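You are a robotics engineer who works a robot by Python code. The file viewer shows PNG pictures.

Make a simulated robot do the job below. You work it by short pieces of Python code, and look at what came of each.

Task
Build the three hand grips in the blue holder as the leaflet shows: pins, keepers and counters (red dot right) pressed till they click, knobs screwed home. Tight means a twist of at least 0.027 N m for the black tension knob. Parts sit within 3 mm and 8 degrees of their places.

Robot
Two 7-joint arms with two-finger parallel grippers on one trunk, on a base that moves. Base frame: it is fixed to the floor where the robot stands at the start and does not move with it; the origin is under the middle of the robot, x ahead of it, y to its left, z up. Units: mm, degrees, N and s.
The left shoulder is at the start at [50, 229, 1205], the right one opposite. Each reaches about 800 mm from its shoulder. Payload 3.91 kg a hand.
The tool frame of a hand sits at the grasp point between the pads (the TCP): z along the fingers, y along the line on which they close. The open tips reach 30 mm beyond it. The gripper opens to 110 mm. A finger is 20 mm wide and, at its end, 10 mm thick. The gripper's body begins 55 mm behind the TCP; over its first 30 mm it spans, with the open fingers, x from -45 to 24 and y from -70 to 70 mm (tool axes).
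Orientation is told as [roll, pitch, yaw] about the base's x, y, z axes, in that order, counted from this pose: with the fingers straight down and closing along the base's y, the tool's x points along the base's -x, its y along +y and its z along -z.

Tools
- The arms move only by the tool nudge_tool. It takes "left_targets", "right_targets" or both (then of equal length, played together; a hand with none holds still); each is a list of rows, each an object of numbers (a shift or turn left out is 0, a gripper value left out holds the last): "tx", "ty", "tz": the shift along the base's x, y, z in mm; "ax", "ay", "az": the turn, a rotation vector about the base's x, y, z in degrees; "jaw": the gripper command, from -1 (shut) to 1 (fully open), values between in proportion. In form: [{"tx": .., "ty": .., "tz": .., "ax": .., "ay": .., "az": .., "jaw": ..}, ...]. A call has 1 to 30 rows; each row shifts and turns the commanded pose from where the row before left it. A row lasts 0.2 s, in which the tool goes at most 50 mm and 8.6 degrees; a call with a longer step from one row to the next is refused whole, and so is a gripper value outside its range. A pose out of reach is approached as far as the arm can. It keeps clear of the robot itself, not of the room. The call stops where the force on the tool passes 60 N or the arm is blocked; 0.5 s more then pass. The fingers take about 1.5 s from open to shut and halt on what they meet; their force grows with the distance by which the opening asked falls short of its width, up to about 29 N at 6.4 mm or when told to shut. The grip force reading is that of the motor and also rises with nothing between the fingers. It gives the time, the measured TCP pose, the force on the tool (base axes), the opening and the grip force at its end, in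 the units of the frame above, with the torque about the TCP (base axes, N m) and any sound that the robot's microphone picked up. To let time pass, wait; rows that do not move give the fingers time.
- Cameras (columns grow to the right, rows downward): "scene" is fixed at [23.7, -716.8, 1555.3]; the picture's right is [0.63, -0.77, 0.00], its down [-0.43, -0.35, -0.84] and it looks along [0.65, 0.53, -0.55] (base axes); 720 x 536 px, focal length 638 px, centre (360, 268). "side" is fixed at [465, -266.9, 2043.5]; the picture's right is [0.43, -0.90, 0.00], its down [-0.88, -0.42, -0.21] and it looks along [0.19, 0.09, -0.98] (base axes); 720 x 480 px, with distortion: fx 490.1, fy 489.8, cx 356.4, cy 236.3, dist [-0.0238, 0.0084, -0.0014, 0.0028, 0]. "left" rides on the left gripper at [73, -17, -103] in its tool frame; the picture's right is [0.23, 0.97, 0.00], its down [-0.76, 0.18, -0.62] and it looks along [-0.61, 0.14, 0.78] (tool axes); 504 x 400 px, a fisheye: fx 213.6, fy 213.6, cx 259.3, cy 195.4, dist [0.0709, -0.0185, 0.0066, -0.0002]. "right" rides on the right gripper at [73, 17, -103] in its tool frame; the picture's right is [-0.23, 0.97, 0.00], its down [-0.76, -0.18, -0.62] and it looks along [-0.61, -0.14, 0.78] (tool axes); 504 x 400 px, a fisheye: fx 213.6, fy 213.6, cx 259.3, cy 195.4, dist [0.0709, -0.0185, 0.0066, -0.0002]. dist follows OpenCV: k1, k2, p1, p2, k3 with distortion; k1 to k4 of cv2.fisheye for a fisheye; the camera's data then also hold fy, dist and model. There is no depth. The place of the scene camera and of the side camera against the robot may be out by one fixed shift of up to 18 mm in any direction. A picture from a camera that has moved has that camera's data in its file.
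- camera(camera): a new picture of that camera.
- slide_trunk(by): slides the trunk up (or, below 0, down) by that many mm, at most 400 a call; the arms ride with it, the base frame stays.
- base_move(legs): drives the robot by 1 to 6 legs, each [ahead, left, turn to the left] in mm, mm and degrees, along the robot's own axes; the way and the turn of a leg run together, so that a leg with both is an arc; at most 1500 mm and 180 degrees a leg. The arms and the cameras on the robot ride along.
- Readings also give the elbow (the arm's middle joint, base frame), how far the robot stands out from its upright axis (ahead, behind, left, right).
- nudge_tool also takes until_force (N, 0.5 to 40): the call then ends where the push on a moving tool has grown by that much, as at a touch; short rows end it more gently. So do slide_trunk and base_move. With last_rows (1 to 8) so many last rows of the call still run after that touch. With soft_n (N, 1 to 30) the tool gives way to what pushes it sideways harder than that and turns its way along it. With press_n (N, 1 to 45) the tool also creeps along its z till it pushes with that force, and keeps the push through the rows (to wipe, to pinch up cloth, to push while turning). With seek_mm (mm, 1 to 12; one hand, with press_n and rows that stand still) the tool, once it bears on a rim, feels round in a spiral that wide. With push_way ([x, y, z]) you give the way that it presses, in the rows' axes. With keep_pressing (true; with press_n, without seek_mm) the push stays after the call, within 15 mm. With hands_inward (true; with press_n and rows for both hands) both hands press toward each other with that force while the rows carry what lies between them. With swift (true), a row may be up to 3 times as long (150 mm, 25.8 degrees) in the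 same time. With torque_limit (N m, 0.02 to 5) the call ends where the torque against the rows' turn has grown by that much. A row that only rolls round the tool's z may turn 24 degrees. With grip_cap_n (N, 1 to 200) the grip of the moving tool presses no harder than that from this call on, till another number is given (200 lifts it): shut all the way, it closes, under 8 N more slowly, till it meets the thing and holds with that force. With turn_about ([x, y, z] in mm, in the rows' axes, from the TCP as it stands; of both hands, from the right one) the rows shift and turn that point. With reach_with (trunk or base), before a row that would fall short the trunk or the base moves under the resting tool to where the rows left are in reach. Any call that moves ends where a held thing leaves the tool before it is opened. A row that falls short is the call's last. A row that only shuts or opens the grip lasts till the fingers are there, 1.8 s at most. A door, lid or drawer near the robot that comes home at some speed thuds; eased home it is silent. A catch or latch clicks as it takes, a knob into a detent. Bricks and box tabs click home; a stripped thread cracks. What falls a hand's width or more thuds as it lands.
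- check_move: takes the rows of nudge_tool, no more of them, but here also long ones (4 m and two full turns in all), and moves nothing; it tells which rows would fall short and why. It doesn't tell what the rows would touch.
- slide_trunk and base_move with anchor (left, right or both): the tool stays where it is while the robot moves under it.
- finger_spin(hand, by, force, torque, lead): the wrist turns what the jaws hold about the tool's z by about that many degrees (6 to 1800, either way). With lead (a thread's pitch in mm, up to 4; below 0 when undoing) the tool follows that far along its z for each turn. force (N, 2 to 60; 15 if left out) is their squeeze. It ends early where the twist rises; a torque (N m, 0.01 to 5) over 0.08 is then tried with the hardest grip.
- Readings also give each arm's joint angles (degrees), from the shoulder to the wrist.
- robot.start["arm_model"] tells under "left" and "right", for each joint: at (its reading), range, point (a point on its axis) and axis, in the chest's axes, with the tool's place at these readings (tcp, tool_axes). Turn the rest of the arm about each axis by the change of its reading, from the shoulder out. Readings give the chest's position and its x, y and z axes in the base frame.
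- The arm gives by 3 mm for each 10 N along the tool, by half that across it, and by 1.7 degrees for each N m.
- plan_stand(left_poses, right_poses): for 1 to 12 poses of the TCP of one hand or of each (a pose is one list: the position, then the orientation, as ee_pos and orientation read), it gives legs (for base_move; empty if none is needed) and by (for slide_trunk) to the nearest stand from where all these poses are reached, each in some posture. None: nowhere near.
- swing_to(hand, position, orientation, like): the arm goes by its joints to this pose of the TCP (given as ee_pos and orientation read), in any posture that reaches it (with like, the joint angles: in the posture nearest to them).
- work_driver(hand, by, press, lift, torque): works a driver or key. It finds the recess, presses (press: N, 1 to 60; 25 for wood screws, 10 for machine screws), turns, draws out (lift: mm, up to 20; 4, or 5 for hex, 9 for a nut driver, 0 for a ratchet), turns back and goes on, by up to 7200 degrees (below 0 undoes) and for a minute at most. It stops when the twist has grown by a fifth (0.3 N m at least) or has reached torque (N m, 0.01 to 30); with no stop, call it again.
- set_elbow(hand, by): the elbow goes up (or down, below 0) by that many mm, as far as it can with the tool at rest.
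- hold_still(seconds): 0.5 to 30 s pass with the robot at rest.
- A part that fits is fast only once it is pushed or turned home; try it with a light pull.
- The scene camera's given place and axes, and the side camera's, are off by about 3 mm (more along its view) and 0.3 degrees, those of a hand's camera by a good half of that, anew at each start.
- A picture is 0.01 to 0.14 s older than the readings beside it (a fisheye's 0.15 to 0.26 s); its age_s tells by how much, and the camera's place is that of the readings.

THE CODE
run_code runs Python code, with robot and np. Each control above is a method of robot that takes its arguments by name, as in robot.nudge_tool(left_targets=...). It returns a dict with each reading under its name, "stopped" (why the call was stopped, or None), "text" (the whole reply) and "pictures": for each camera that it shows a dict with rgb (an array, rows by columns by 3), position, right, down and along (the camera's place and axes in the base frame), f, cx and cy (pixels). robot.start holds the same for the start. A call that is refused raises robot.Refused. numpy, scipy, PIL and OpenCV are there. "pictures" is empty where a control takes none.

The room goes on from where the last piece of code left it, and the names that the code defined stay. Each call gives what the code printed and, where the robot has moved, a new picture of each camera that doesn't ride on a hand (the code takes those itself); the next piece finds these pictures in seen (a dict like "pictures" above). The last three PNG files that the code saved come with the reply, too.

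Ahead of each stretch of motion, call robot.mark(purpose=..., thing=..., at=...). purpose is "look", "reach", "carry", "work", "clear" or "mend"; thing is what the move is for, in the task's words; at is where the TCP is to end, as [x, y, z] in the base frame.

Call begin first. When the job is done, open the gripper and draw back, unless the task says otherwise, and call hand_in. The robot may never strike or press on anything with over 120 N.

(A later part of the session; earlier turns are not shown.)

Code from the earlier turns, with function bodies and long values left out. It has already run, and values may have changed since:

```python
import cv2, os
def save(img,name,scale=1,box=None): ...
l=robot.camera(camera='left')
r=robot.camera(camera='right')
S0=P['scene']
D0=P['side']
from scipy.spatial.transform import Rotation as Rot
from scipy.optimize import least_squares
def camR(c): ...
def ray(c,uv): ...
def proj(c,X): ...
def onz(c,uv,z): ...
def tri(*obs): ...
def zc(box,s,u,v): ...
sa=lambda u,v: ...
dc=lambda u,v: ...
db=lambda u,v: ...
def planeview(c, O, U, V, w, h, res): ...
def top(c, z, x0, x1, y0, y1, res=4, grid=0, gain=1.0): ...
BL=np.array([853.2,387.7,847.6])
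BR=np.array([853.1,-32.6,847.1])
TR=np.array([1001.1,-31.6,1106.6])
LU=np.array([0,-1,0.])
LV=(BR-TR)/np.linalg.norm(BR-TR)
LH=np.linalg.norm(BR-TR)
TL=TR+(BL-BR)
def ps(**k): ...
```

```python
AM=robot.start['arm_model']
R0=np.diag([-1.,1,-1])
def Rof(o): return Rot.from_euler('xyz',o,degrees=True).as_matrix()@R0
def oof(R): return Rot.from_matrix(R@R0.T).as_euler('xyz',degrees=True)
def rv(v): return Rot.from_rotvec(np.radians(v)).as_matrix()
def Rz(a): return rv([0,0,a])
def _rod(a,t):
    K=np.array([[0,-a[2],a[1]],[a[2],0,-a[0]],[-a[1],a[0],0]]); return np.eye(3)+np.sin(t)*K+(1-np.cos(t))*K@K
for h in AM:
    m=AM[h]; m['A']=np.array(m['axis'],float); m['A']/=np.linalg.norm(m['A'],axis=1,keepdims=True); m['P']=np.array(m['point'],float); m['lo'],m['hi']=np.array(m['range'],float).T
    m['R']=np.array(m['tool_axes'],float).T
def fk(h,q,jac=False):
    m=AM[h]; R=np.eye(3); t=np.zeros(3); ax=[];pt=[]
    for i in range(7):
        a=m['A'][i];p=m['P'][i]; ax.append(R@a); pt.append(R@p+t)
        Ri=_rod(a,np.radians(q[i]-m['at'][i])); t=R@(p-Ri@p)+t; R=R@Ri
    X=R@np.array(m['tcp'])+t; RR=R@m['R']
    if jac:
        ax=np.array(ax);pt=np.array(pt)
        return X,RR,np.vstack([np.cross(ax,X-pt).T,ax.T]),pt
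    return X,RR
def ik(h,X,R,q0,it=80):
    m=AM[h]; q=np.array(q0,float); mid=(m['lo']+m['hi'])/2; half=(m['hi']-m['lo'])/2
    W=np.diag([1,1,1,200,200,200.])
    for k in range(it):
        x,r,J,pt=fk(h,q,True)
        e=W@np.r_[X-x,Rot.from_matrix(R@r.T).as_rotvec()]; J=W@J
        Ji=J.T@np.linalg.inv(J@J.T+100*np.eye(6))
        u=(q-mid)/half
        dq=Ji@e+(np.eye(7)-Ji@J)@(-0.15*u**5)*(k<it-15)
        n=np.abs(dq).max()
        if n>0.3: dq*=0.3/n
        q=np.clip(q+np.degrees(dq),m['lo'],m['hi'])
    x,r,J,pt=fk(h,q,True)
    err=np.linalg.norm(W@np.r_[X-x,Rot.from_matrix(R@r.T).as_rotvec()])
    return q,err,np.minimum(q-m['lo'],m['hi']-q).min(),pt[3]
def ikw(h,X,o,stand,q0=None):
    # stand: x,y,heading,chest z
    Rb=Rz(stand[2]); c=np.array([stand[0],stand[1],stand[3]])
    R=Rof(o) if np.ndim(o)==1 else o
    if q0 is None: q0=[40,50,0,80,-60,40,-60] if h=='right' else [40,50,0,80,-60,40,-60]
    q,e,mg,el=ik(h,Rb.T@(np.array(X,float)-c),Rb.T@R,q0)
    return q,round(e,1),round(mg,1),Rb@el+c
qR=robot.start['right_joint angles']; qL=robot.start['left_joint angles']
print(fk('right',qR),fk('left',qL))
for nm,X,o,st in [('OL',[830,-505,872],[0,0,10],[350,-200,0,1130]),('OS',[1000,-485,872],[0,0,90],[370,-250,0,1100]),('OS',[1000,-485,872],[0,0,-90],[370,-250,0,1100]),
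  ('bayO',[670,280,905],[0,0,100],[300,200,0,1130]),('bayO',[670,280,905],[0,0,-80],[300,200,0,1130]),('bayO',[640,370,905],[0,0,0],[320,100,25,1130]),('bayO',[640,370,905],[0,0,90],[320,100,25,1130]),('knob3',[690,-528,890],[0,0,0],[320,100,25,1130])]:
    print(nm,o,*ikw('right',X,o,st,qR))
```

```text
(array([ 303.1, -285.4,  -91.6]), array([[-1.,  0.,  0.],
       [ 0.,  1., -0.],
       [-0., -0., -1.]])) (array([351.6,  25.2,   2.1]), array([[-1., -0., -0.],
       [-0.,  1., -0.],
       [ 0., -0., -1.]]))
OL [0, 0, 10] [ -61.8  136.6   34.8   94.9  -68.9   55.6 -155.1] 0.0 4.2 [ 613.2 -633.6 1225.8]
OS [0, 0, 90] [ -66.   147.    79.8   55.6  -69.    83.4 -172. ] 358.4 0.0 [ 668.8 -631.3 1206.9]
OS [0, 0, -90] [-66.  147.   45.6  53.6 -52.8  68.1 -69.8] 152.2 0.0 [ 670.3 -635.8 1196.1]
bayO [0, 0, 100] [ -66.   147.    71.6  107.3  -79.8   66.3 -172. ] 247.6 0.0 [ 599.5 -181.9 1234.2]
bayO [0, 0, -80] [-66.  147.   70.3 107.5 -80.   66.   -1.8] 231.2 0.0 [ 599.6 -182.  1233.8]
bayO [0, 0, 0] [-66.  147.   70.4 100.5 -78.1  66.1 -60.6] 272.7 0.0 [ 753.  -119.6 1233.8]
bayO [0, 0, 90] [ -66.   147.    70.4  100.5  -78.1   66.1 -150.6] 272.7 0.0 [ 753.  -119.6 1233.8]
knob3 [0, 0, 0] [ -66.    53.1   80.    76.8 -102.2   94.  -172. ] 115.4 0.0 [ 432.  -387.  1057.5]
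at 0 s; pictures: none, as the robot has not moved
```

```python
SEEDS=[[70,40,-40,70,-60,70,-60],[80,20,-70,80,-60,90,60],[60,50,-30,70,-60,80,-140],[70,40,-40,70,-60,70,140],[20,30,0,90,0,20,0],[20,30,0,90,90,-40,0],[20,30,0,90,-90,40,0]]
def best(h,X,o,st,show=False):
    out=[]
    for s in SEEDS:
        q,e,mg,el=ikw(h,X,o,st,s); out.append((e>1,-mg if e<=1 else e,q,e,mg,el))
    out.sort(key=lambda t:t[:2]); 
    return out[0][2:]
for nm,X,o,st in [('OL',[830,-505,872],[0,0,10],[350,-200,0,1130]),('OS',[1000,-485,872],[0,0,90],[370,-250,0,1100]),('OS',[1000,-485,872],[0,0,-90],[370,-250,0,1100]),
  ('bayO',[670,280,905],[0,0,100],[300,200,0,1130]),('bayO',[670,280,905],[0,0,-80],[300,200,0,1130]),('bayO',[640,370,905],[0,0,0],[320,100,25,1130]),('bayO',[640,370,905],[0,0,90],[320,100,25,1130]),('knob3',[690,-528,890],[0,0,0],[320,100,25,1130])]:
    print(nm,o,*best('right',X,o,st))
print(*best('left',[350,25,1206],[0,0,0],[0,0,0,1206]))
```

```text
OL [0, 0, 10] [ 73.1  56.  -79.2  95.   80.4 -87.5  28.3] 0.0 27.5 [ 582.5 -675.1 1078.4]
OS [0, 0, 90] [ 88.   21.9 -94.8  43.6 -87.3  84.8 111.6] 0.0 30.2 [ 714.8 -576.3 1088. ]
OS [0, 0, -90] [ 87.6  22.  -93.8  43.6 -88.1  85.2 -68.4] 0.0 29.8 [ 714.7 -576.4 1086.5]
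bayO [0, 0, 100] [ 89.9   1.8 -96.1  93.8  89.5 -83.9  -8. ] 0.0 24.8 [ 660.5  -18.9 1127.1]
bayO [0, 0, -80] [  93.7    1.3 -100.    93.8  -86.9   79.9   -8.1] 0.0 24.3 [ 659.9  -16.  1146.6]
bayO [0, 0, 0] [ 81.1  -4.1 -86.3  80.7  80.6 -92.8 109.2] 0.0 18.9 [ 720.1   80.3 1083.8]
bayO [0, 0, 90] [ 87.6  -4.1 -93.7  80.7  88.2 -86.1  19.9] 0.0 18.9 [ 723.    81.7 1115.8]
knob3 [0, 0, 0] [  1.6 122.4 -86.6  77.9  -6.4  44.7 121.4] 0.0 24.6 [ 574.6 -334.6 1279.2]
[125.5  20.6 -93.6 103.4 -55.6  91.4 -97.9] 0.0 23.6 [ 292.6  319.6 1377.7]
at 0 s; pictures: none, as the robot has not moved
```

```python
L0=l['pictures']['left']; R0p=r['pictures']['right']
save(top(L0,872,480,760,-560,420,1.5,50),'a.png')
save(top(D0,872,480,760,-560,420,1.5,50),'b.png')
# fingertips in the scene camera
def tool2w(st,h,p):
    return np.array(st[h+'_ee_pos'])+np.asarray(p,float)@Rof(st[h+'_orientation']).T
im=cv2.resize(S0['rgb'],None,fx=4,fy=4,interpolation=cv2.INTER_CUBIC)
im=(255*(im/255.)**0.6).astype(np.uint8)
for h in ['left','right']:
    for s in (-1,1):
        pts=tool2w(robot.start,h,[[x,s*y,30] for x,y in [(-10,55),(10,55),(10,65),(-10,65)]])
        p=(proj(S0,pts)+0.5)*4-0.5
        cv2.polylines(im,[p.astype(np.int32)],True,(255,255,0),1)
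save(np.hstack([im[600:1000,0:500],im[1450:1850,700:1200]]),'c.png',1.5)
```

```text
at 0 s; pictures: a.png, b.png, c.png
```

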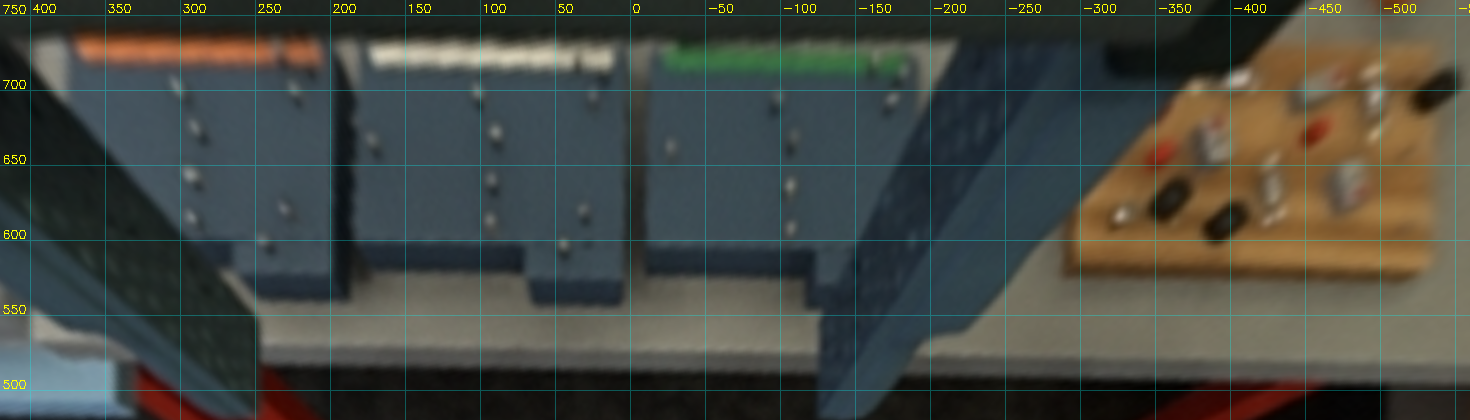

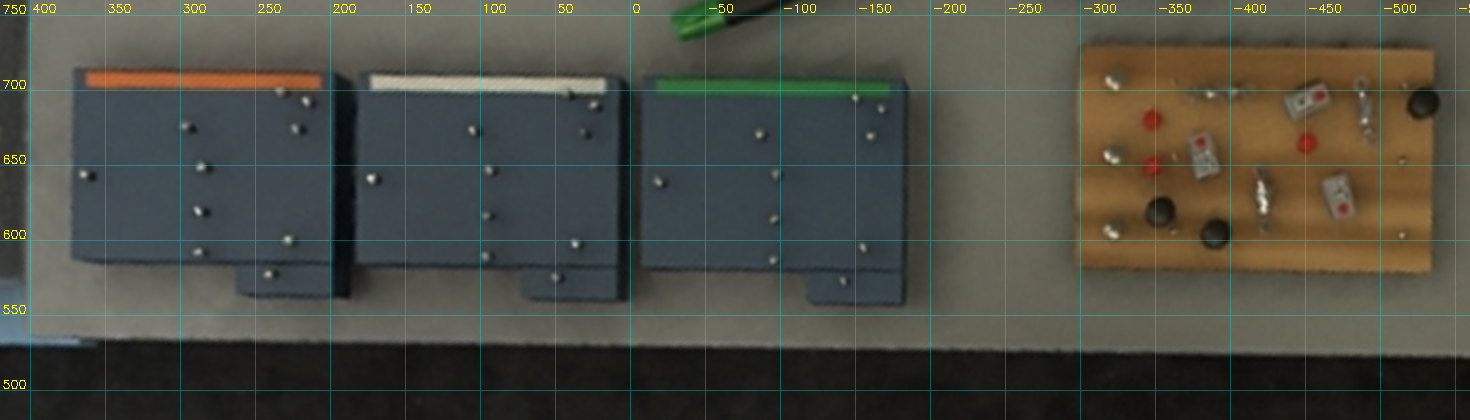

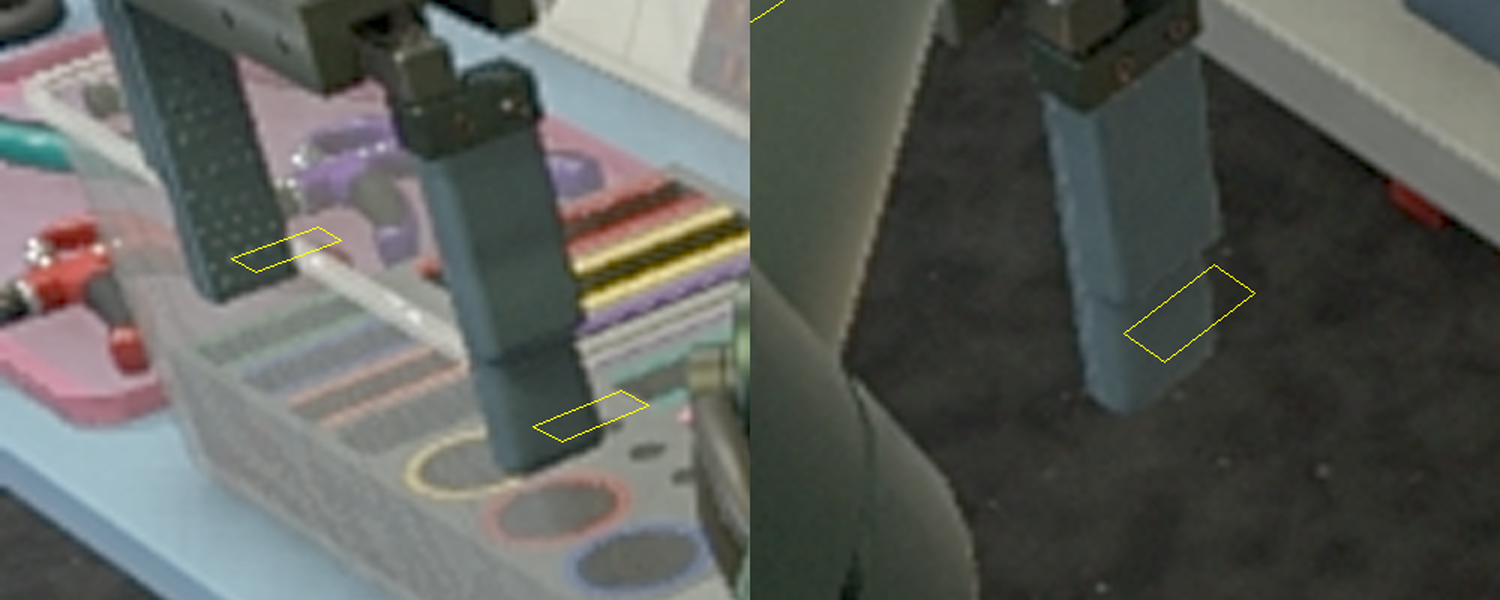

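```python
def t2uv(c,z,x1,y1,res,u,v): return proj(c,[x1-v/res,y1-u/res,z])
la=lambda u,v:t2uv(L0,872,760,420,1.5,u,v); da=lambda u,v:t2uv(D0,872,760,420,1.5,u,v)
save(S0['rgb'],'a.png',7,(200,240,380,385))
print(la(793,137),la(790,186))
```

```text
[185.  196.2] [185.9 186.9]
at 0 s; pictures: a.png
```

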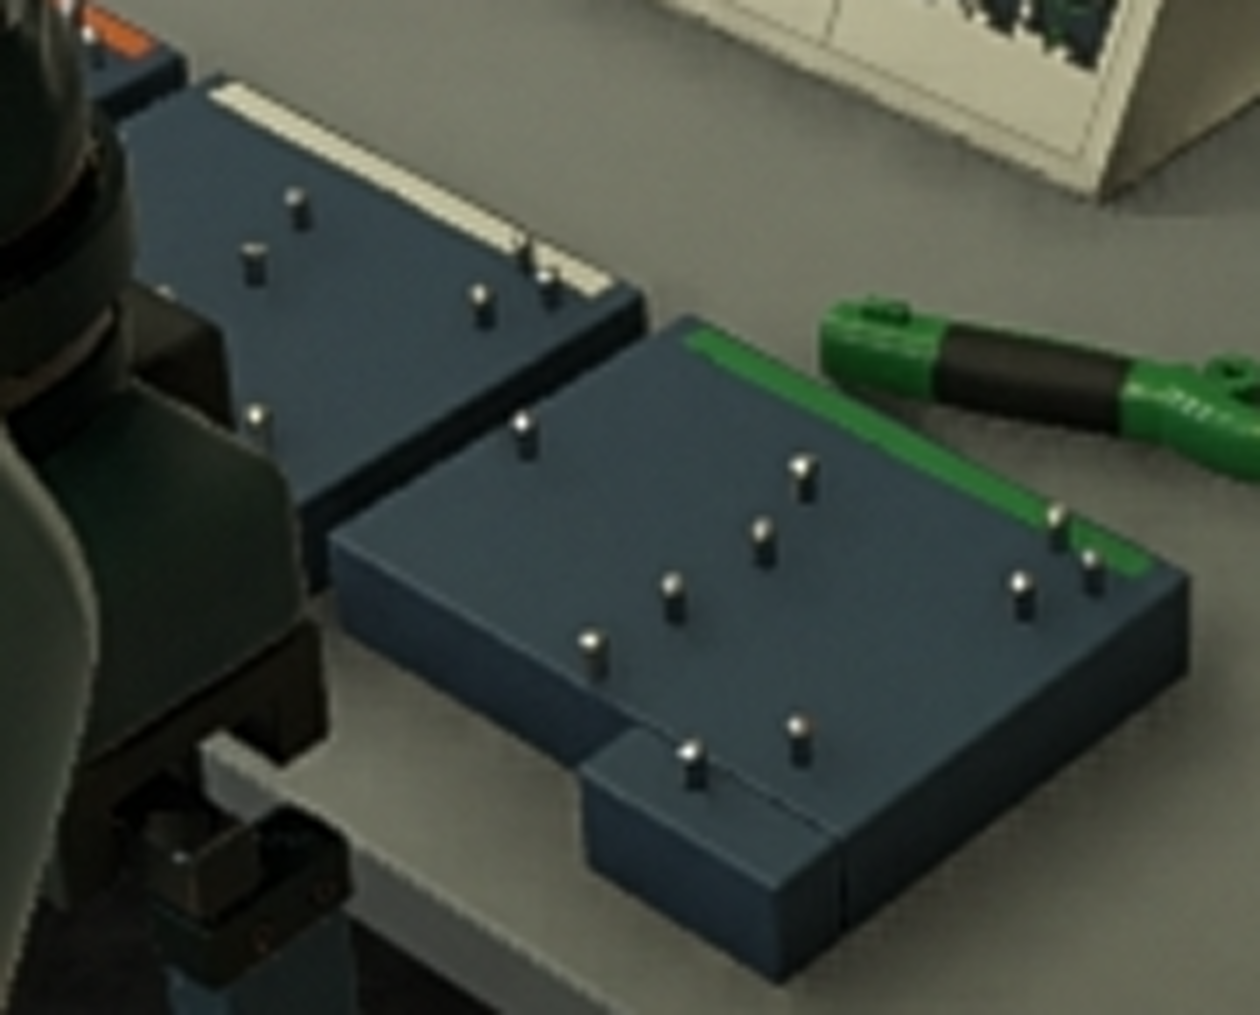

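```python
sb=lambda u,v: zc((200,240),7,u,v)
corr=[ # scene, side(top), left(top)
 (sb(523,421),da(659,182),la(671,147)),(sb(803,464),da(760,134),la(777,104)),(sb(763,528),da(776,175),la(793,138)),(sb(672,583),da(774,218),la(790,186)),(sb(593,642),da(773,259),la(791,228)),
 (sb(1020,582),da(871,135),la(892,100)),(sb(296,198),da(473,130),la(478,93)),(sb(254,251),da(491,171),la(495,133)),(sb(481,294),da(585,133),la(593,97)),(sb(257,415),da(575,243),la(583,212)),
 (sb(328,538),da(642,268),la(647,246))]
def shifted(c,s):
    d=dict(c); d['position']=c['position']+s; return d
tips=[(tool2w(robot.start,'left',[10,55,30]),((218/1.5+.5)/4-.5,(302/1.5+600.5)/4-.5)),(tool2w(robot.start,'left',[10,-65,30]),((515/1.5+.5)/4-.5,(474/1.5+600.5)/4-.5)),(tool2w(robot.start,'right',[10,-65,30]),(((1125-750)/1.5+700.5)/4-.5,(415/1.5+1450.5)/4-.5))]
def res(s):
    out=[]
    for a,b,c in corr:
        X,_=tri((shifted(S0,s),a),(shifted(D0,s),b))
        out+=list(proj(L0,X)-c)
    for X,uv in tips: out+=list(0.5*(proj(shifted(S0,s),X)-uv))
    return np.array(out)
sol=least_squares(res,[0,0,0]); SH=sol.x; print(SH,sol.fun)
S0s=shifted(S0,SH); D0s=shifted(D0,SH)
for a,b,c in corr: print(*tri((S0s,a),(D0s,b),(L0,c)))
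```

```text
[ 7.9 -3.9  6.4] [ 0.  -0.1  0.3  1.1 -0.1 -0.2 -0.   0.3  0.7 -0.   0.6  0.   0.2 -0.3 -0.5 -0.3 -0.4  0.1 -0.2  0.  -0.5 -0.3  0.2  0.3  0.6  0.4 -0.6 -0.7]
[643.9 -25.7 892.6] [0.9, 0.8, 0.1]
[675.  -92.7 891.2] [1.1, 1.3, 2.0]
[ 648.9 -103.1  893.1] [0.3, 0.2, 0.3]
[ 619.9 -101.3  892.4] [1.0, 1.1, 0.4]
[ 592.9 -101.4  892. ] [1.0, 0.9, 0.6]
[ 674.2 -165.6  892.3] [1.3, 1.2, 0.6]
[678.1  97.  892.1] [1.2, 0.9, 0.5]
[651.6  85.2 893.2] [0.4, 1.0, 0.9]
[676.3  23.5 892.4] [0.7, 1.1, 0.4]
[604.   30.2 891. ] [0.7, 0.8, 0.2]
[588.8 -11.5 881.2] [0.6, 1.0, 0.7]
at 0 s; pictures: none, as the robot has not moved
```

```python
for z in (1350,1250,1150): print('chest',z,onz(D0s,(150,433),z),onz(D0s,(178,458),z))
for z in (300,400,500): print('knee',z,onz(D0s,(192,370),z),onz(D0s,(272,408),z))
print(tri((D0s,(192,371)),(L0,(307,28))))
print(tri((D0s,(272,408)),(L0,(228,12))))
g=lambda im,ga=2:(255*(im/255.)**(1/ga)).astype(np.uint8)
save(g(D0['rgb']),'a.png',3,(0,220,420,480))
save(g(R0p['rgb']),'b.png',2.5)
# table legs
for uv in [(305,116),(320,121)]: print(onz(L0,uv,0))
print(onz(L0,(152,86),0))
```

```text
chest 1350 [ 240.4  -70.9 1350. ] [ 229.5 -121.1 1350. ]
chest 1250 [ 207.2  -42.3 1250. ] [ 194.8  -99.7 1250. ]
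chest 1150 [ 174.   -13.7 1150. ] [ 160.   -78.3 1150. ]
knee 300 [136.4 201.8 300. ] [ 146.7 -107.2  300. ]
knee 400 [155.7 174.8 400. ] [ 165.4 -116.5  400. ]
knee 500 [174.9 147.8 500. ] [ 184.  -125.9  500. ]
(array([168.8, 149.6, 486. ]), [0.8, 0.8])
(array([ 179. , -124.4,  480.9]), [1.5, 1.5])
[609.6 379.8   0. ]
[614.3 485.4   0. ]
[ 605.4 -599.1    0. ]
at 0 s; pictures: a.png, b.png
```

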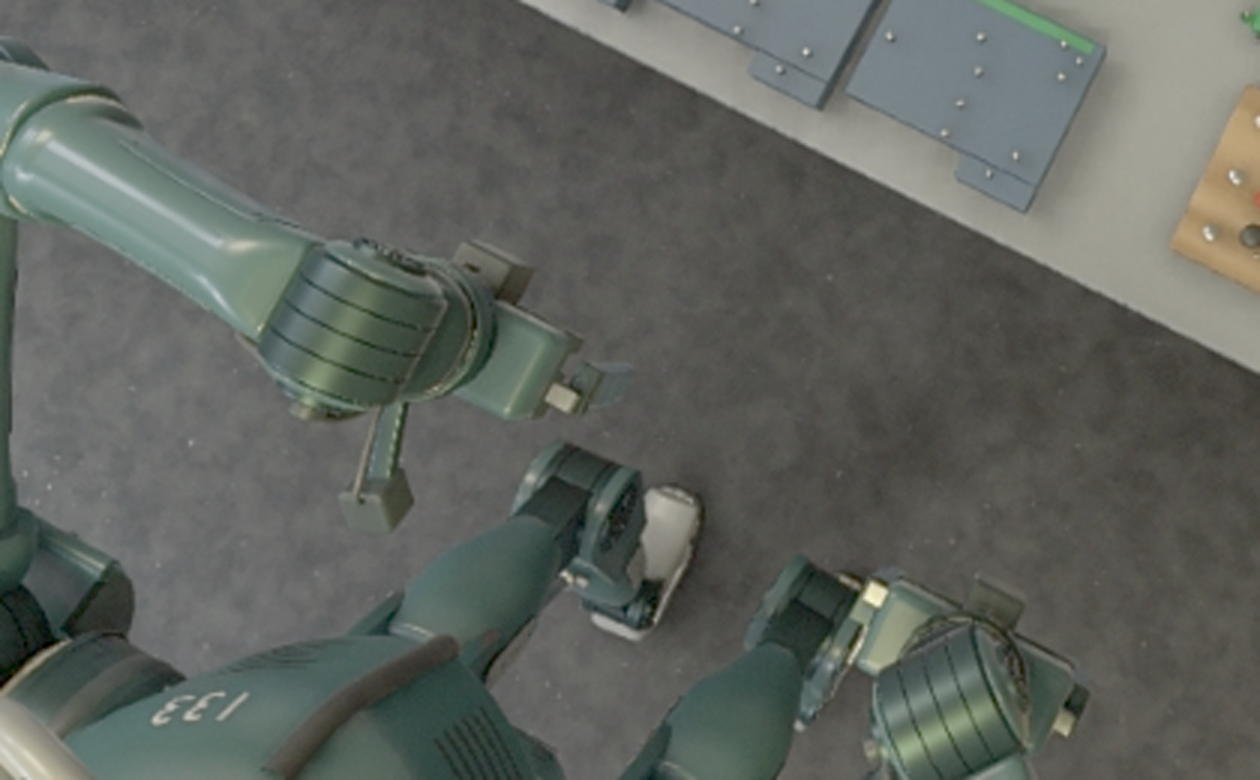

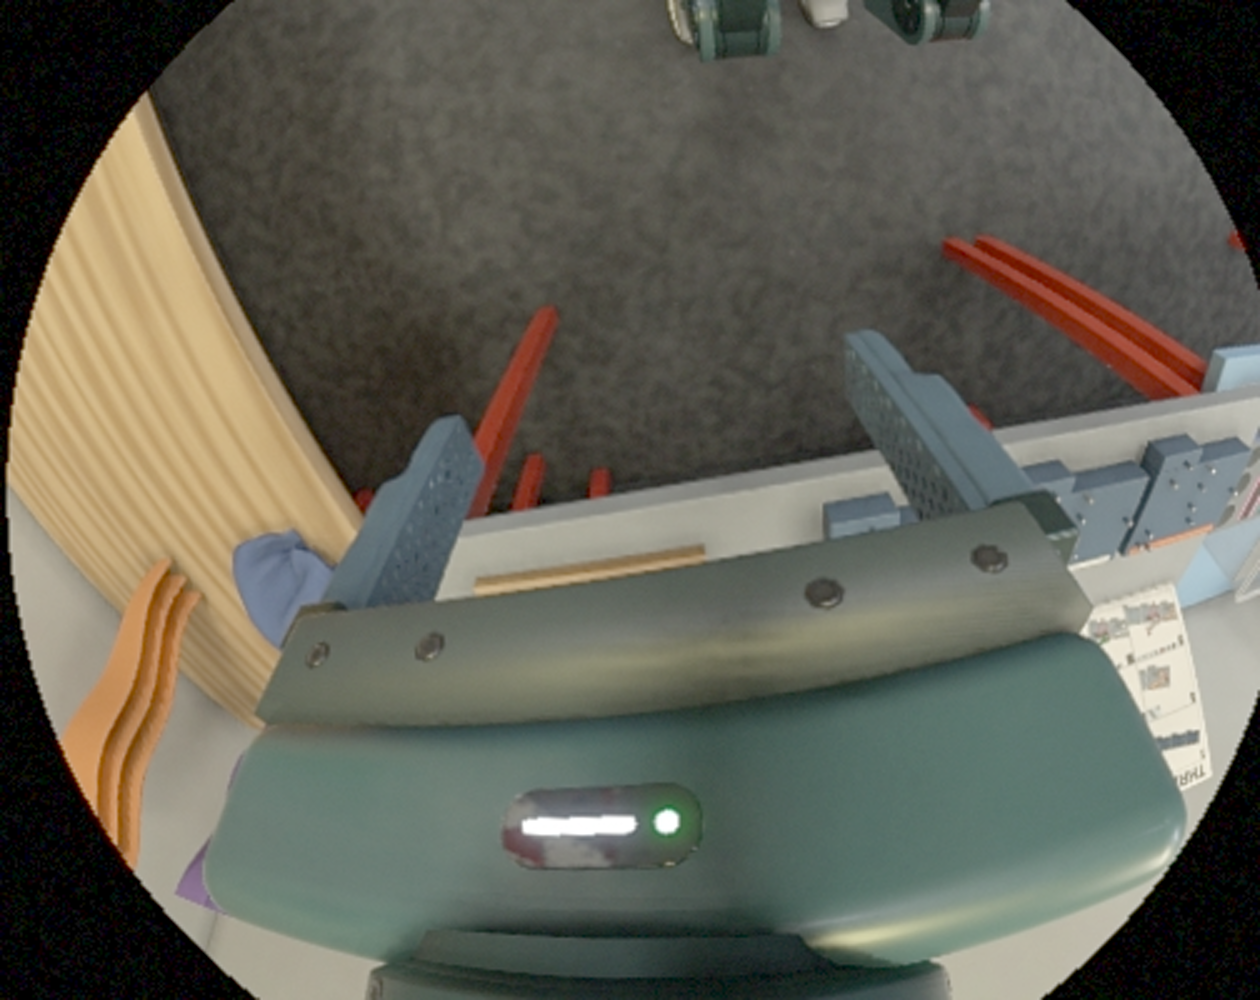

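```python
def chk(h,X,o,st,seed=[75,30,-70,70,-80,75,0]):
    q,e,mg,el=ikw(h,X,o,st,seed)
    if e>1:
        for q7 in (-140,140):
            s=list(seed); s[6]=q7
            q2,e2,mg2,el2=ikw(h,X,o,st,s)
            if e2<e: q,e,mg,el=q2,e2,mg2,el2
    print(np.round(X),o if np.ndim(o)==1 else oof(o),q,e,mg,el)
    return q
B=[310,80,22,1206]
for X,o in [([845,-508,884],[0,0,-170]),([845,-508,980],[0,0,-170]),([668,265,915],[0,0,-65]),([605,265,915],[0,0,-100]),([640,320,930],[0,0,0]),([640,320,930],[0,0,-90]),([650,365,930],[0,0,0]),([650,365,930],[0,0,90]),([699,-532,895],[0,0,0]),([715,-326,895],[0,0,0])]:
    chk('right',X,o,B)
A=[330,-190,15,1206]
chk('right',[1008,-495,884],[0,0,90],A)
chk('right',[1008,-495,884],[0,0,90],[330,-190,20,1206])
chk('left',[860,178,1075],[0,-44,0],B)
save(top(D0s,860,720,1080,-600,0,2.5,20),'a.png')
save(top(S0s,860,720,1080,-600,0,2.5,20),'b.png')
```

```text
[ 845 -508  884] [0, 0, -170] [ 45.6  85.1 -73.   44.9 -72.4  68.5 -32.1] 0.0 42.9 [ 591.4 -384.6 1178.2]
[ 845 -508  980] [0, 0, -170] [ 54.   92.1 -65.   52.4 -82.2  82.  -28. ] 0.0 33.0 [ 568.1 -397.5 1208.9]
[668 265 915] [0, 0, -65] [  84.2    8.  -101.7   92.1  -96.3   77.7   -7.7] 0.0 31.0 [ 736.4  -20.3 1170.9]
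[605 265 915] [0, 0, -100] [  84.6    4.1 -103.2   99.6  -97.8   77.6   39. ] 0.0 27.1 [ 729.4   -0.3 1172.2]
[640 320 930] [0, 0, 0] [  85.5   -2.9 -100.7   82.7  -93.2   79.1  -71.6] 0.0 20.1 [ 713.8   34.4 1178.1]
[640 320 930] [0, 0, -90] [  85.5   -2.9 -100.7   82.7  -93.2   79.    18.4] 0.0 20.1 [ 713.8   34.4 1178.2]
[650 365 930] [0, 0, 0] [ 83.7 -11.  -98.9  67.7 -92.8  80.6 -78.5] 0.0 12.0 [ 689.3   71.2 1170.1]
[650 365 930] [0, 0, 90] [  84.5  -11.2  -99.9   67.7  -91.7   79.8 -168.5] 0.0 3.5 [ 689.3   71.8 1173.7]
[ 699 -532  895] [0, 0, 0] [  1.9 112.  -75.4  75.9 -24.6  39.7 137.1] 0.0 34.9 [ 554.2 -386.1 1304.4]
[ 715 -326  895] [0, 0, 0] [  36.   111.2  -76.8  113.9  -88.1   48.2 -153.7] 0.0 18.3 [ 505.4 -407.4 1284.5]
[1008 -495  884] [0, 0, 90] [ 74.6  41.3 -86.   35.3 -91.6  77.   98.7] 0.0 33.3 [ 716.2 -519.8 1142.1]
[1008 -495  884] [0, 0, 90] [ 72.3  52.3 -84.6  45.4 -91.6  76.3 102.8] 0.0 38.7 [ 719.5 -539.9 1145.5]
[ 860  178 1075] [0, -44, 0] [ 101.9    2.3 -103.1   85.1 -119.8   60.  -105.8] 0.0 25.3 [ 555.9  418.5 1265.7]
at 0 s; pictures: a.png, b.png
```

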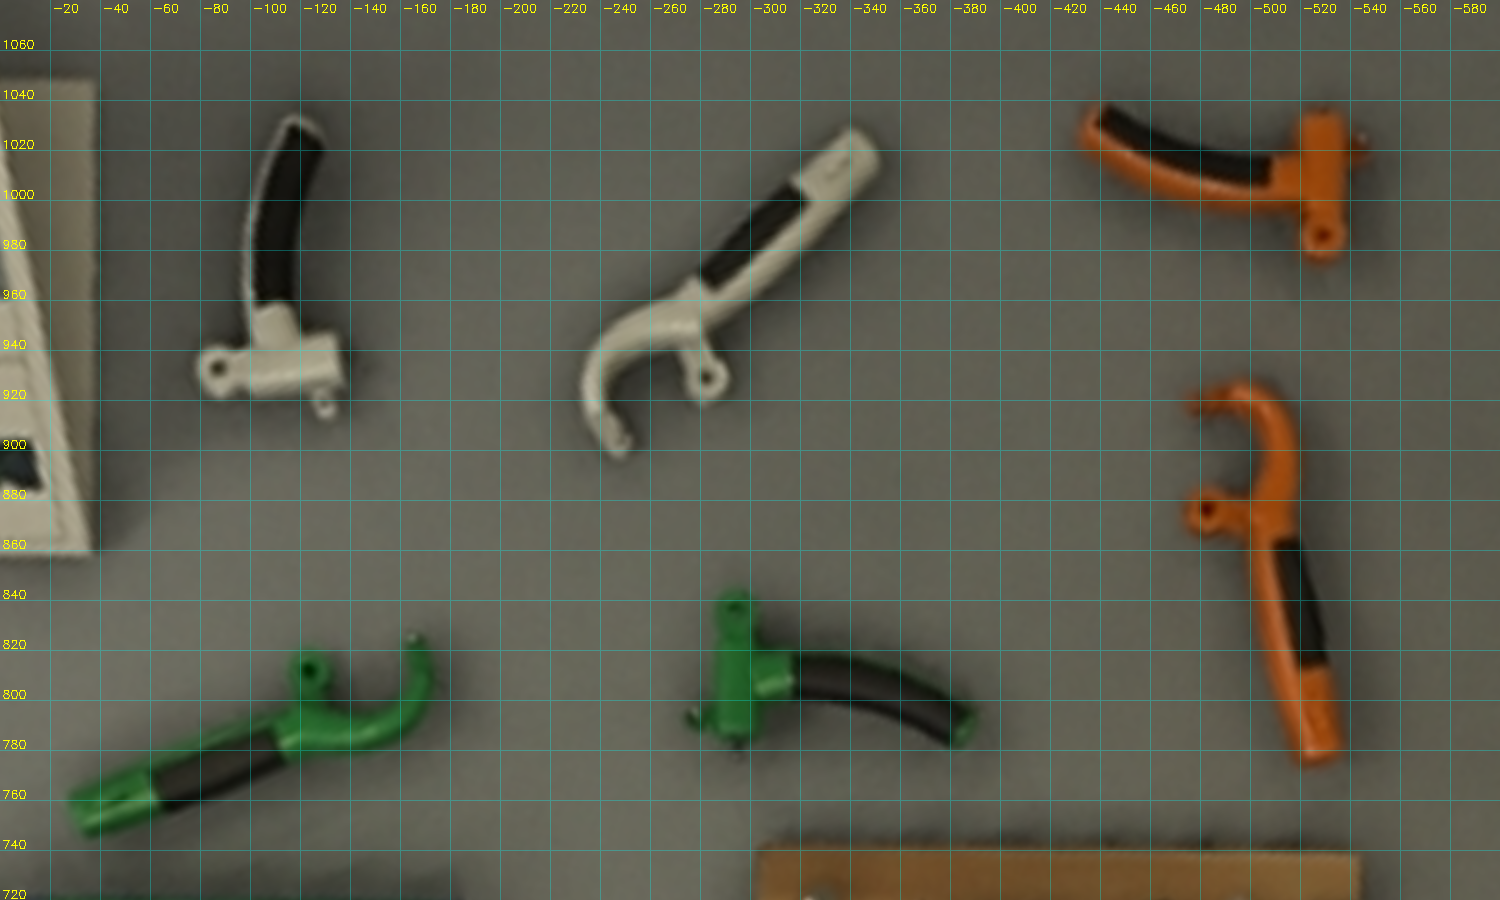

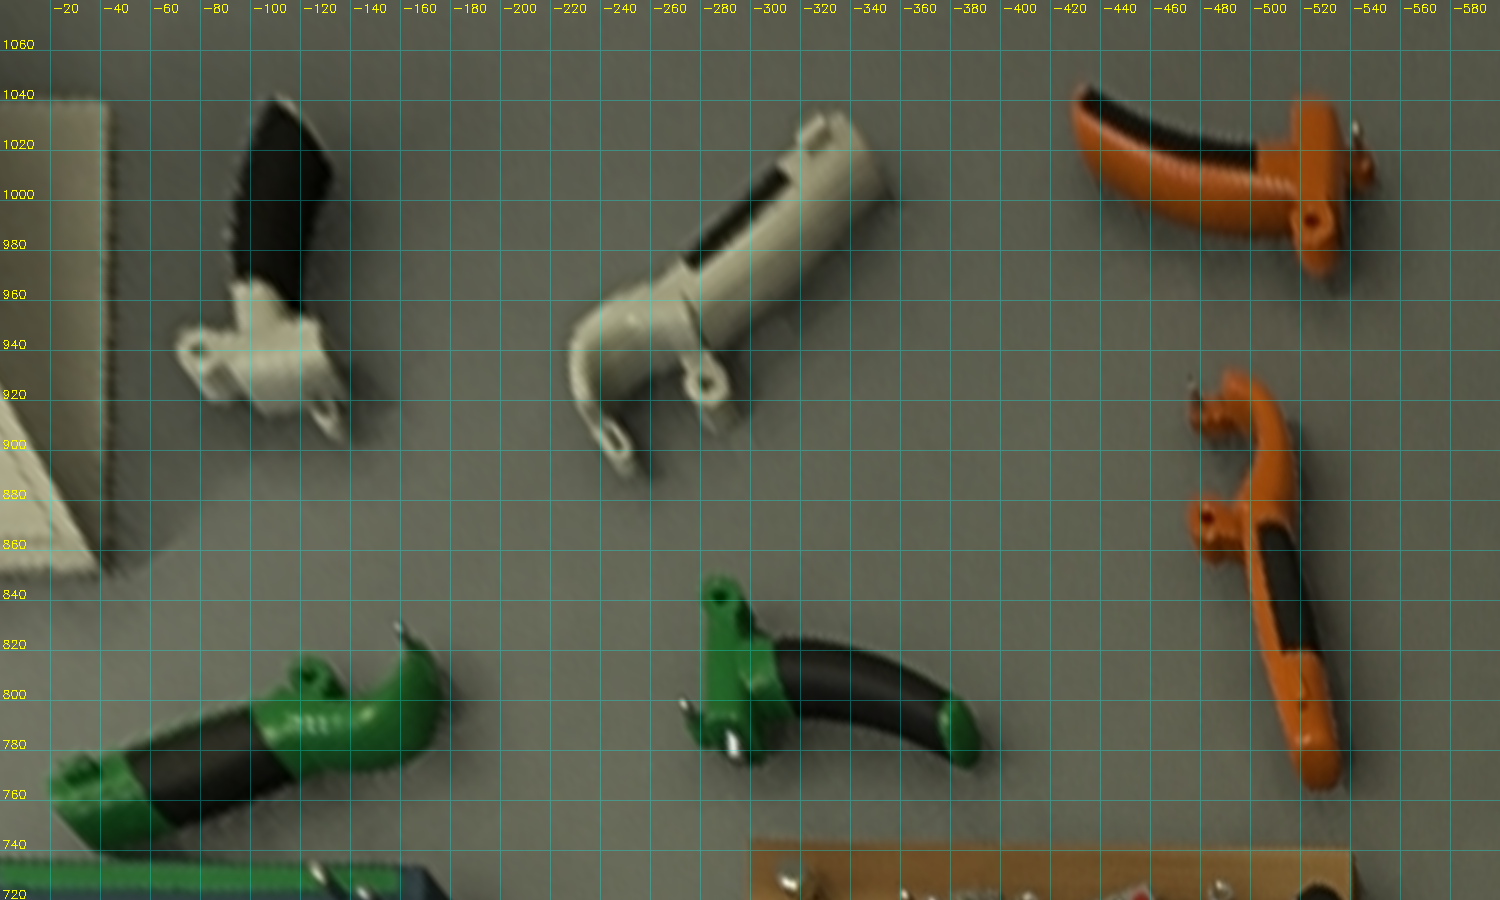

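```python
ST=dict(robot.start)
def upd(r,quiet=False,h=None):
    global ST
    for k,v in r.items():
        if k not in('pictures',): ST[k]=v
    if not quiet:
        lines=r['text'].split('\n')
        skip=('chest axes','stands out','trunk travel')
        keep=[x for x in lines if not x.startswith(skip) and not (h and x.startswith({'left':'right_','right':'left_'}[h]))]
        print(' | '.join(keep))
    return r
def walk(x,y,hd,**k):
    x0,y0,h0=ST['robot x, y, heading']
    d=Rz(-h0)[:2,:2]@np.array([x-x0,y-y0]); th=np.radians(hd-h0)
    V=np.eye(2) if abs(th)<1e-4 else np.array([[np.sin(th),-(1-np.cos(th))],[1-np.cos(th),np.sin(th)]])/th
    v=np.linalg.solve(V,d)
    return upd(robot.base_move(legs=[[float(v[0]),float(v[1]),float(hd-h0)]],**k))
def pose(h): return np.array(ST[h+'_ee_pos'],float),Rof(ST[h+'_orientation'])
def stand(): 
    x,y,hd=ST['robot x, y, heading']; c=ST['chest position']; return [c[0],c[1],hd,c[2]]
def jaw(w): return float(np.clip(w/55.-1,-1,1))
def snap(h):
    c=dict(robot.camera(camera=h)['pictures'][h])
    if h in('left','right'):
        c['X'],c['R']=pose(h); c['w']=ST[h+'_grip_width']; c['hand']=h
    return c
robot.mark(purpose='reach',thing='orange long handle',at=[697,-71,1114])
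r=walk(305,80,22)
```

```text
time_s: 2.0 | left_ee_pos: [630.7, 232.0, 1206.9] | left_orientation: [-0.1, 0.1, 21.5] | left_wrist_force: [0.0, -0.7, -0.6] | left_moment: [-0.03, 0.03, -0.02] | left_grip_width: 110.2 | left_grip_force: 0.0 | left_joint angles: [109.4, 19.1, -75.2, 102.9, -66.5, 105.4, -90.6] | left_elbow: [505.7, 492.4, 1311.8] | right_ee_pos: [697.2, -74.8, 1113.3] | right_orientation: [0.0, 0.0, 21.4] | right_wrist_force: [0.3, 0.3, 0.3] | right_moment: [0.02, 0.01, -0.01] | right_grip_width: 109.7 | right_grip_force: 0.0 | right_joint angles: [-14.7, 114.8, 28.8, 133.5, -64.1, 82.4, -128.8] | right_elbow: [590.4, -358.0, 1336.3] | robot x, y, heading: [307.8, 78.7, 21.6] | chest position: [311.8, 79.0, 1204.5]
at 2 s; pictures: scene, side
```

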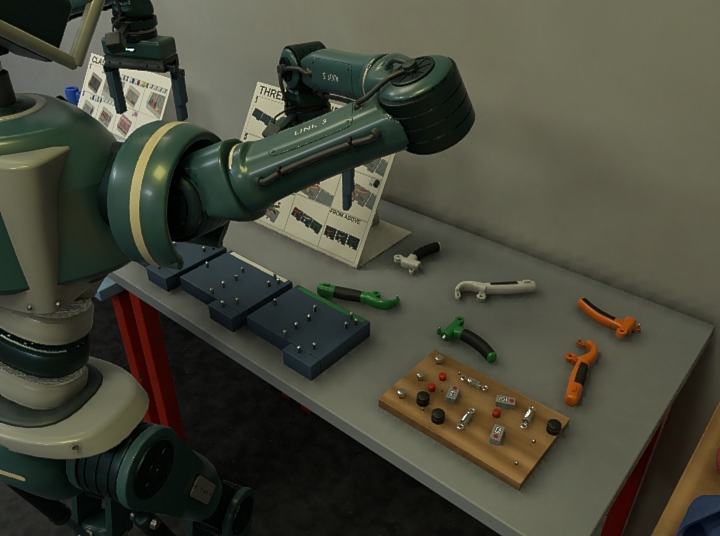

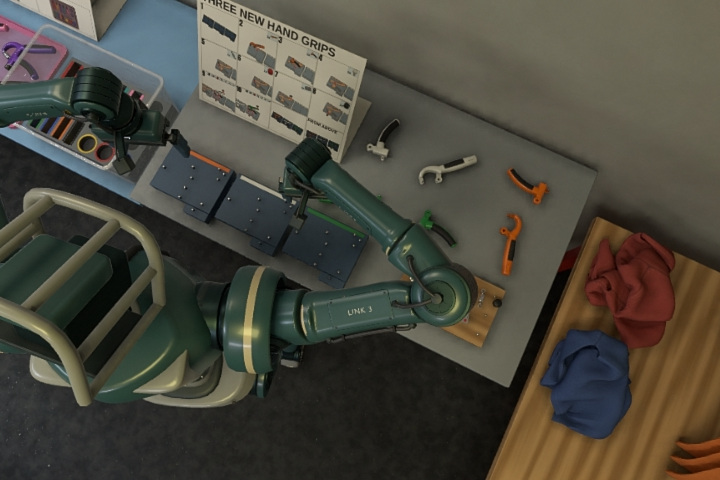

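```python
from scipy.spatial.transform import Slerp
def mkpath(X0,Ra,wps,vmax=42.,wmax=7.8,n=None,blend=40.,j0=None,ease=True):
    """wps: list of (X,R[,opening]); returns rows along a rounded, eased path"""
    Xs=[np.array(X0,float)]+[np.array(w[0],float) for w in wps]
    Rs=[Ra]+[(Rof(w[1]) if np.ndim(w[1])==1 else w[1]) for w in wps]
    Js=[j0]
    for w in wps: Js.append(w[2] if len(w)>2 and w[2] is not None else Js[-1])
    seg=[max(np.linalg.norm(Xs[i+1]-Xs[i])/vmax,np.degrees(Rot.from_matrix(Rs[i+1]@Rs[i].T).magnitude())/wmax,1e-3) for i in range(len(wps))]
    T=np.r_[0,np.cumsum(seg)]; tot=T[-1]
    sl=Slerp(T,Rot.from_matrix(np.array(Rs)))
    def at(t):
        X=np.array([np.interp(t,T,[x[k] for x in Xs]) for k in range(3)])
        for i in range(1,len(Xs)-1):
            b=min(blend/vmax,seg[i-1]*0.45,seg[i]*0.45)
            if abs(t-T[i])<b:
                p0=Xs[i]+(Xs[i-1]-Xs[i])*b/seg[i-1]; p2=Xs[i]+(Xs[i+1]-Xs[i])*b/seg[i]; u=(t-T[i]+b)/(2*b)
                X=(1-u)**2*p0+2*u*(1-u)*Xs[i]+u*u*p2
        return X,sl(min(max(t,0),tot)).as_matrix()
    m=n or max(int(np.ceil(tot+(1.0 if ease and tot>1.5 else 0)-1e-6)),1)
    wgt=np.ones(m)
    if ease and m>=3: wgt[0]=wgt[-1]=0.5
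    ts=np.r_[0,np.cumsum(wgt)]/wgt.sum()*tot
    rows=[];Xp,Rp=Xs[0],Rs[0]
    for t in ts[1:]:
        X,R=at(t); d=X-Xp; a=np.degrees(Rot.from_matrix(R@Rp.T).as_rotvec())
        row=dict(tx=float(d[0]),ty=float(d[1]),tz=float(d[2]),ax=float(a[0]),ay=float(a[1]),az=float(a[2]))
        i=min(int(np.searchsorted(T,t-1e-9)),len(Js)-1)
        if Js[i] is not None: row['jaw']=jaw(Js[i])
        rows.append(row);Xp,Rp=X,R
    return rows
def rows_for(h,wps,**k):
    X,R=pose(h); return mkpath(X,R,wps,**k)
def go(h,wps,quiet=False,opts=None,**k):
    rows=rows_for(h,wps,**k); r=None
    for i in range(0,len(rows),30):
        r=upd(robot.nudge_tool(**{h+'_targets':rows[i:i+30]},**(opts or {})),quiet=quiet or i+30<len(rows),h=h)
        if r['stopped']: print('STOPPED',r['stopped']); break
    return r
def test(h,wps,**k):
    rows=rows_for(h,wps,**k); print(len(rows),'rows:',robot.check_move(**{h+'_targets':rows[:30]})['text'])
L1=snap('left');R1=snap('right');S1=shifted(seen['scene'],SH)
save(L1['rgb'][::-1,::-1],'a.png',2.5);save(R1['rgb'][::-1,::-1],'b.png',2.5)
test('right',[([780,-330,1080],[0,0,-75]),([842,-510,970],[0,0,-168])])
test('left',[([875,174,1060],[0,-44,0])])
```

```text
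26 rows: every row is in reach
8 rows: every row is in reach
at 2 s; pictures: scene, side, a.png, b.png
```

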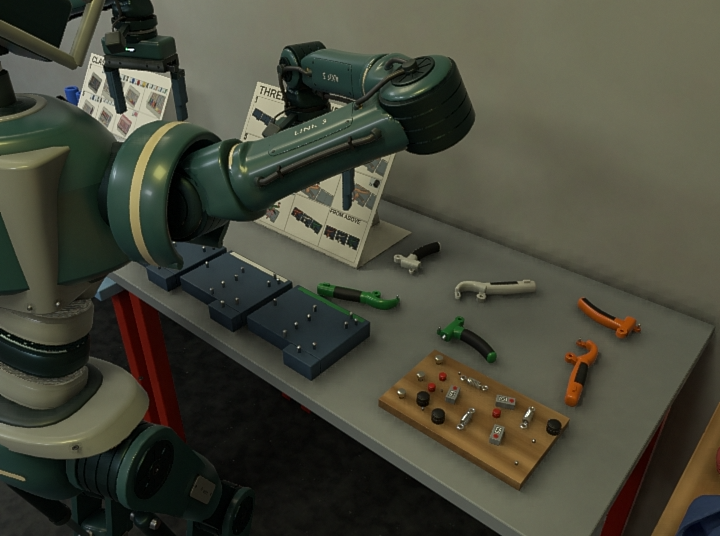

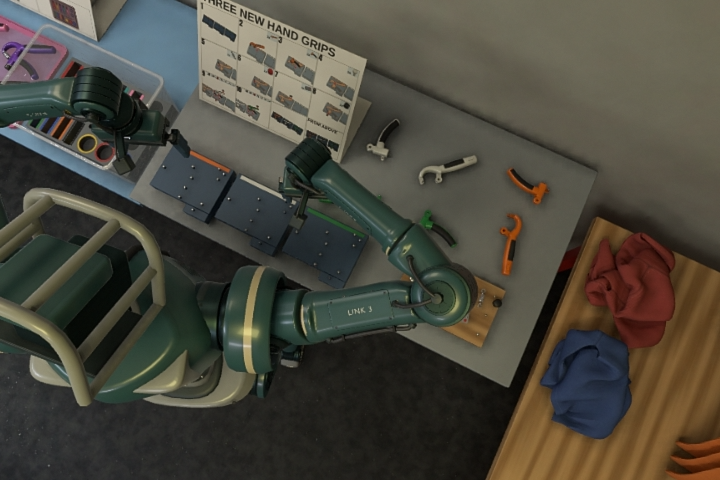

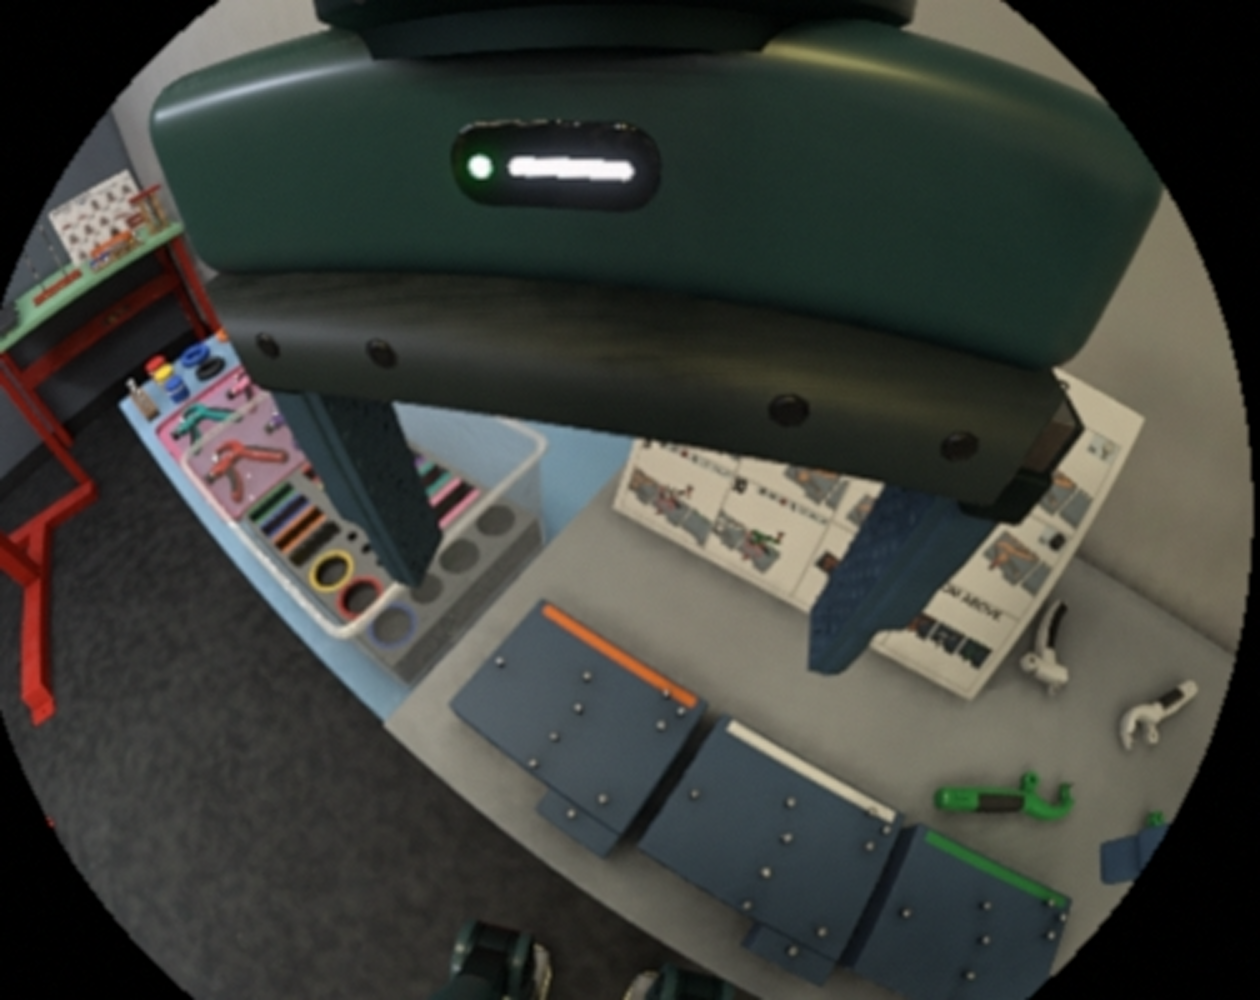

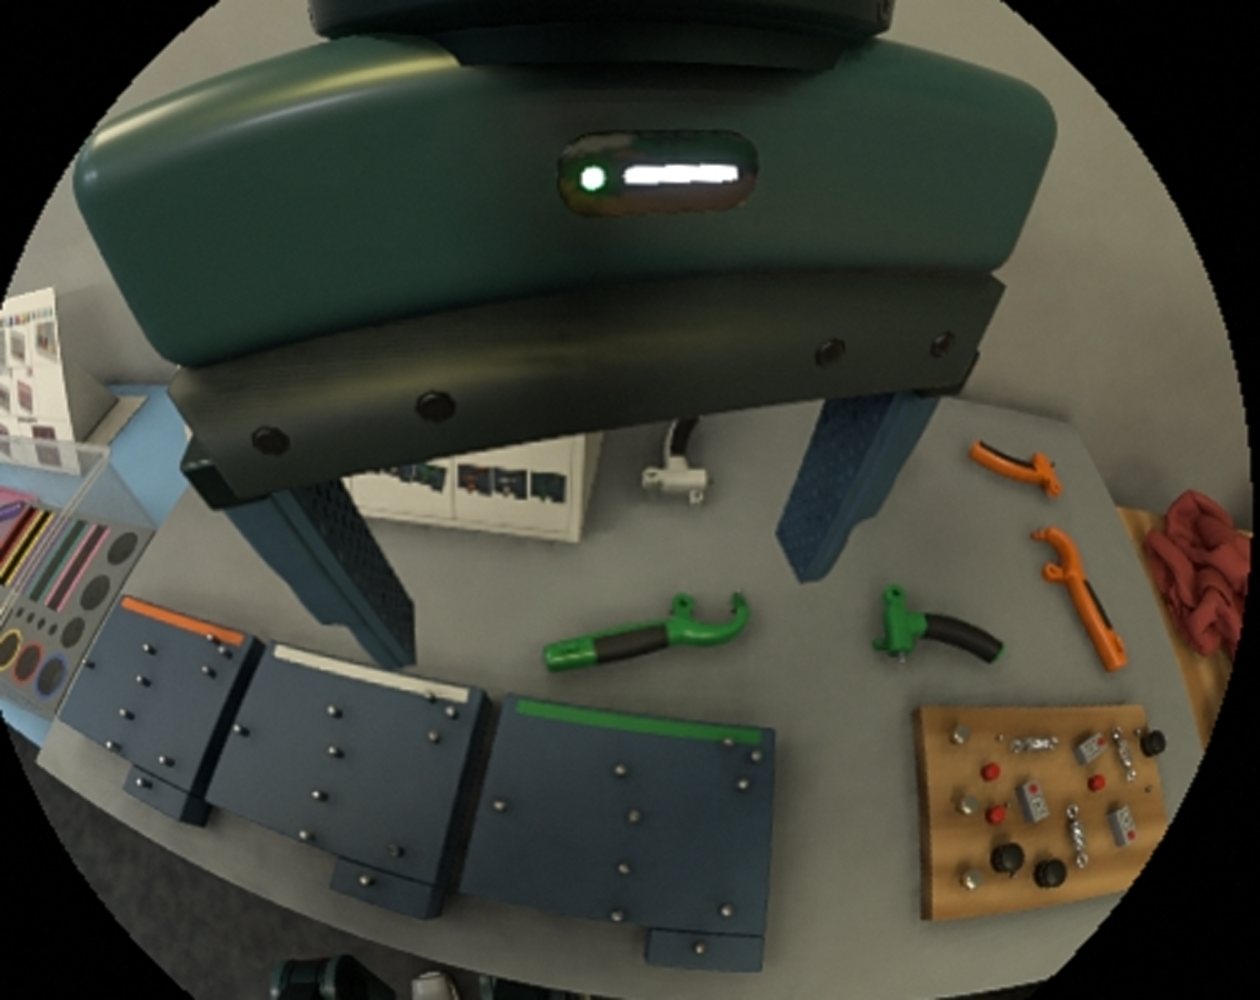

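```python
robot.mark(purpose='look',thing='leaflet',at=[879,185,1034])
r=go('left',[([879,185,1034],[0,-44,0])])
L2=snap('left')
TLs=TL+SH
save(L2['rgb'][::-1,::-1],'a.png',2.5)
save(planeview(L2,TLs+LV*25,LU,LV,215,270,5),'b.png')
save(planeview(L2,TLs+LV*25+LU*205,LU,LV,215,270,5),'c.png')
```

```text
time_s: 4.1 | left_ee_pos: [875.1, 182.9, 1032.1] | left_orientation: [0.1, -44.0, -0.3] | left_wrist_force: [0.8, -0.7, 0.6] | left_moment: [0.0, -0.01, -0.01] | left_grip_width: 110.2 | left_grip_force: 0.1 | left_joint angles: [93.8, 2.6, -101.0, 81.3, -126.7, 59.7, -108.3] | left_elbow: [564.5, 419.1, 1221.1] | left joints allow a turn about the tool's z of: [80.0, -310.0] | robot x, y, heading: [307.7, 78.7, 21.6] | chest position: [309.5, 80.2, 1203.7]
at 4 s; pictures: scene, side, a.png, b.png, c.png
```

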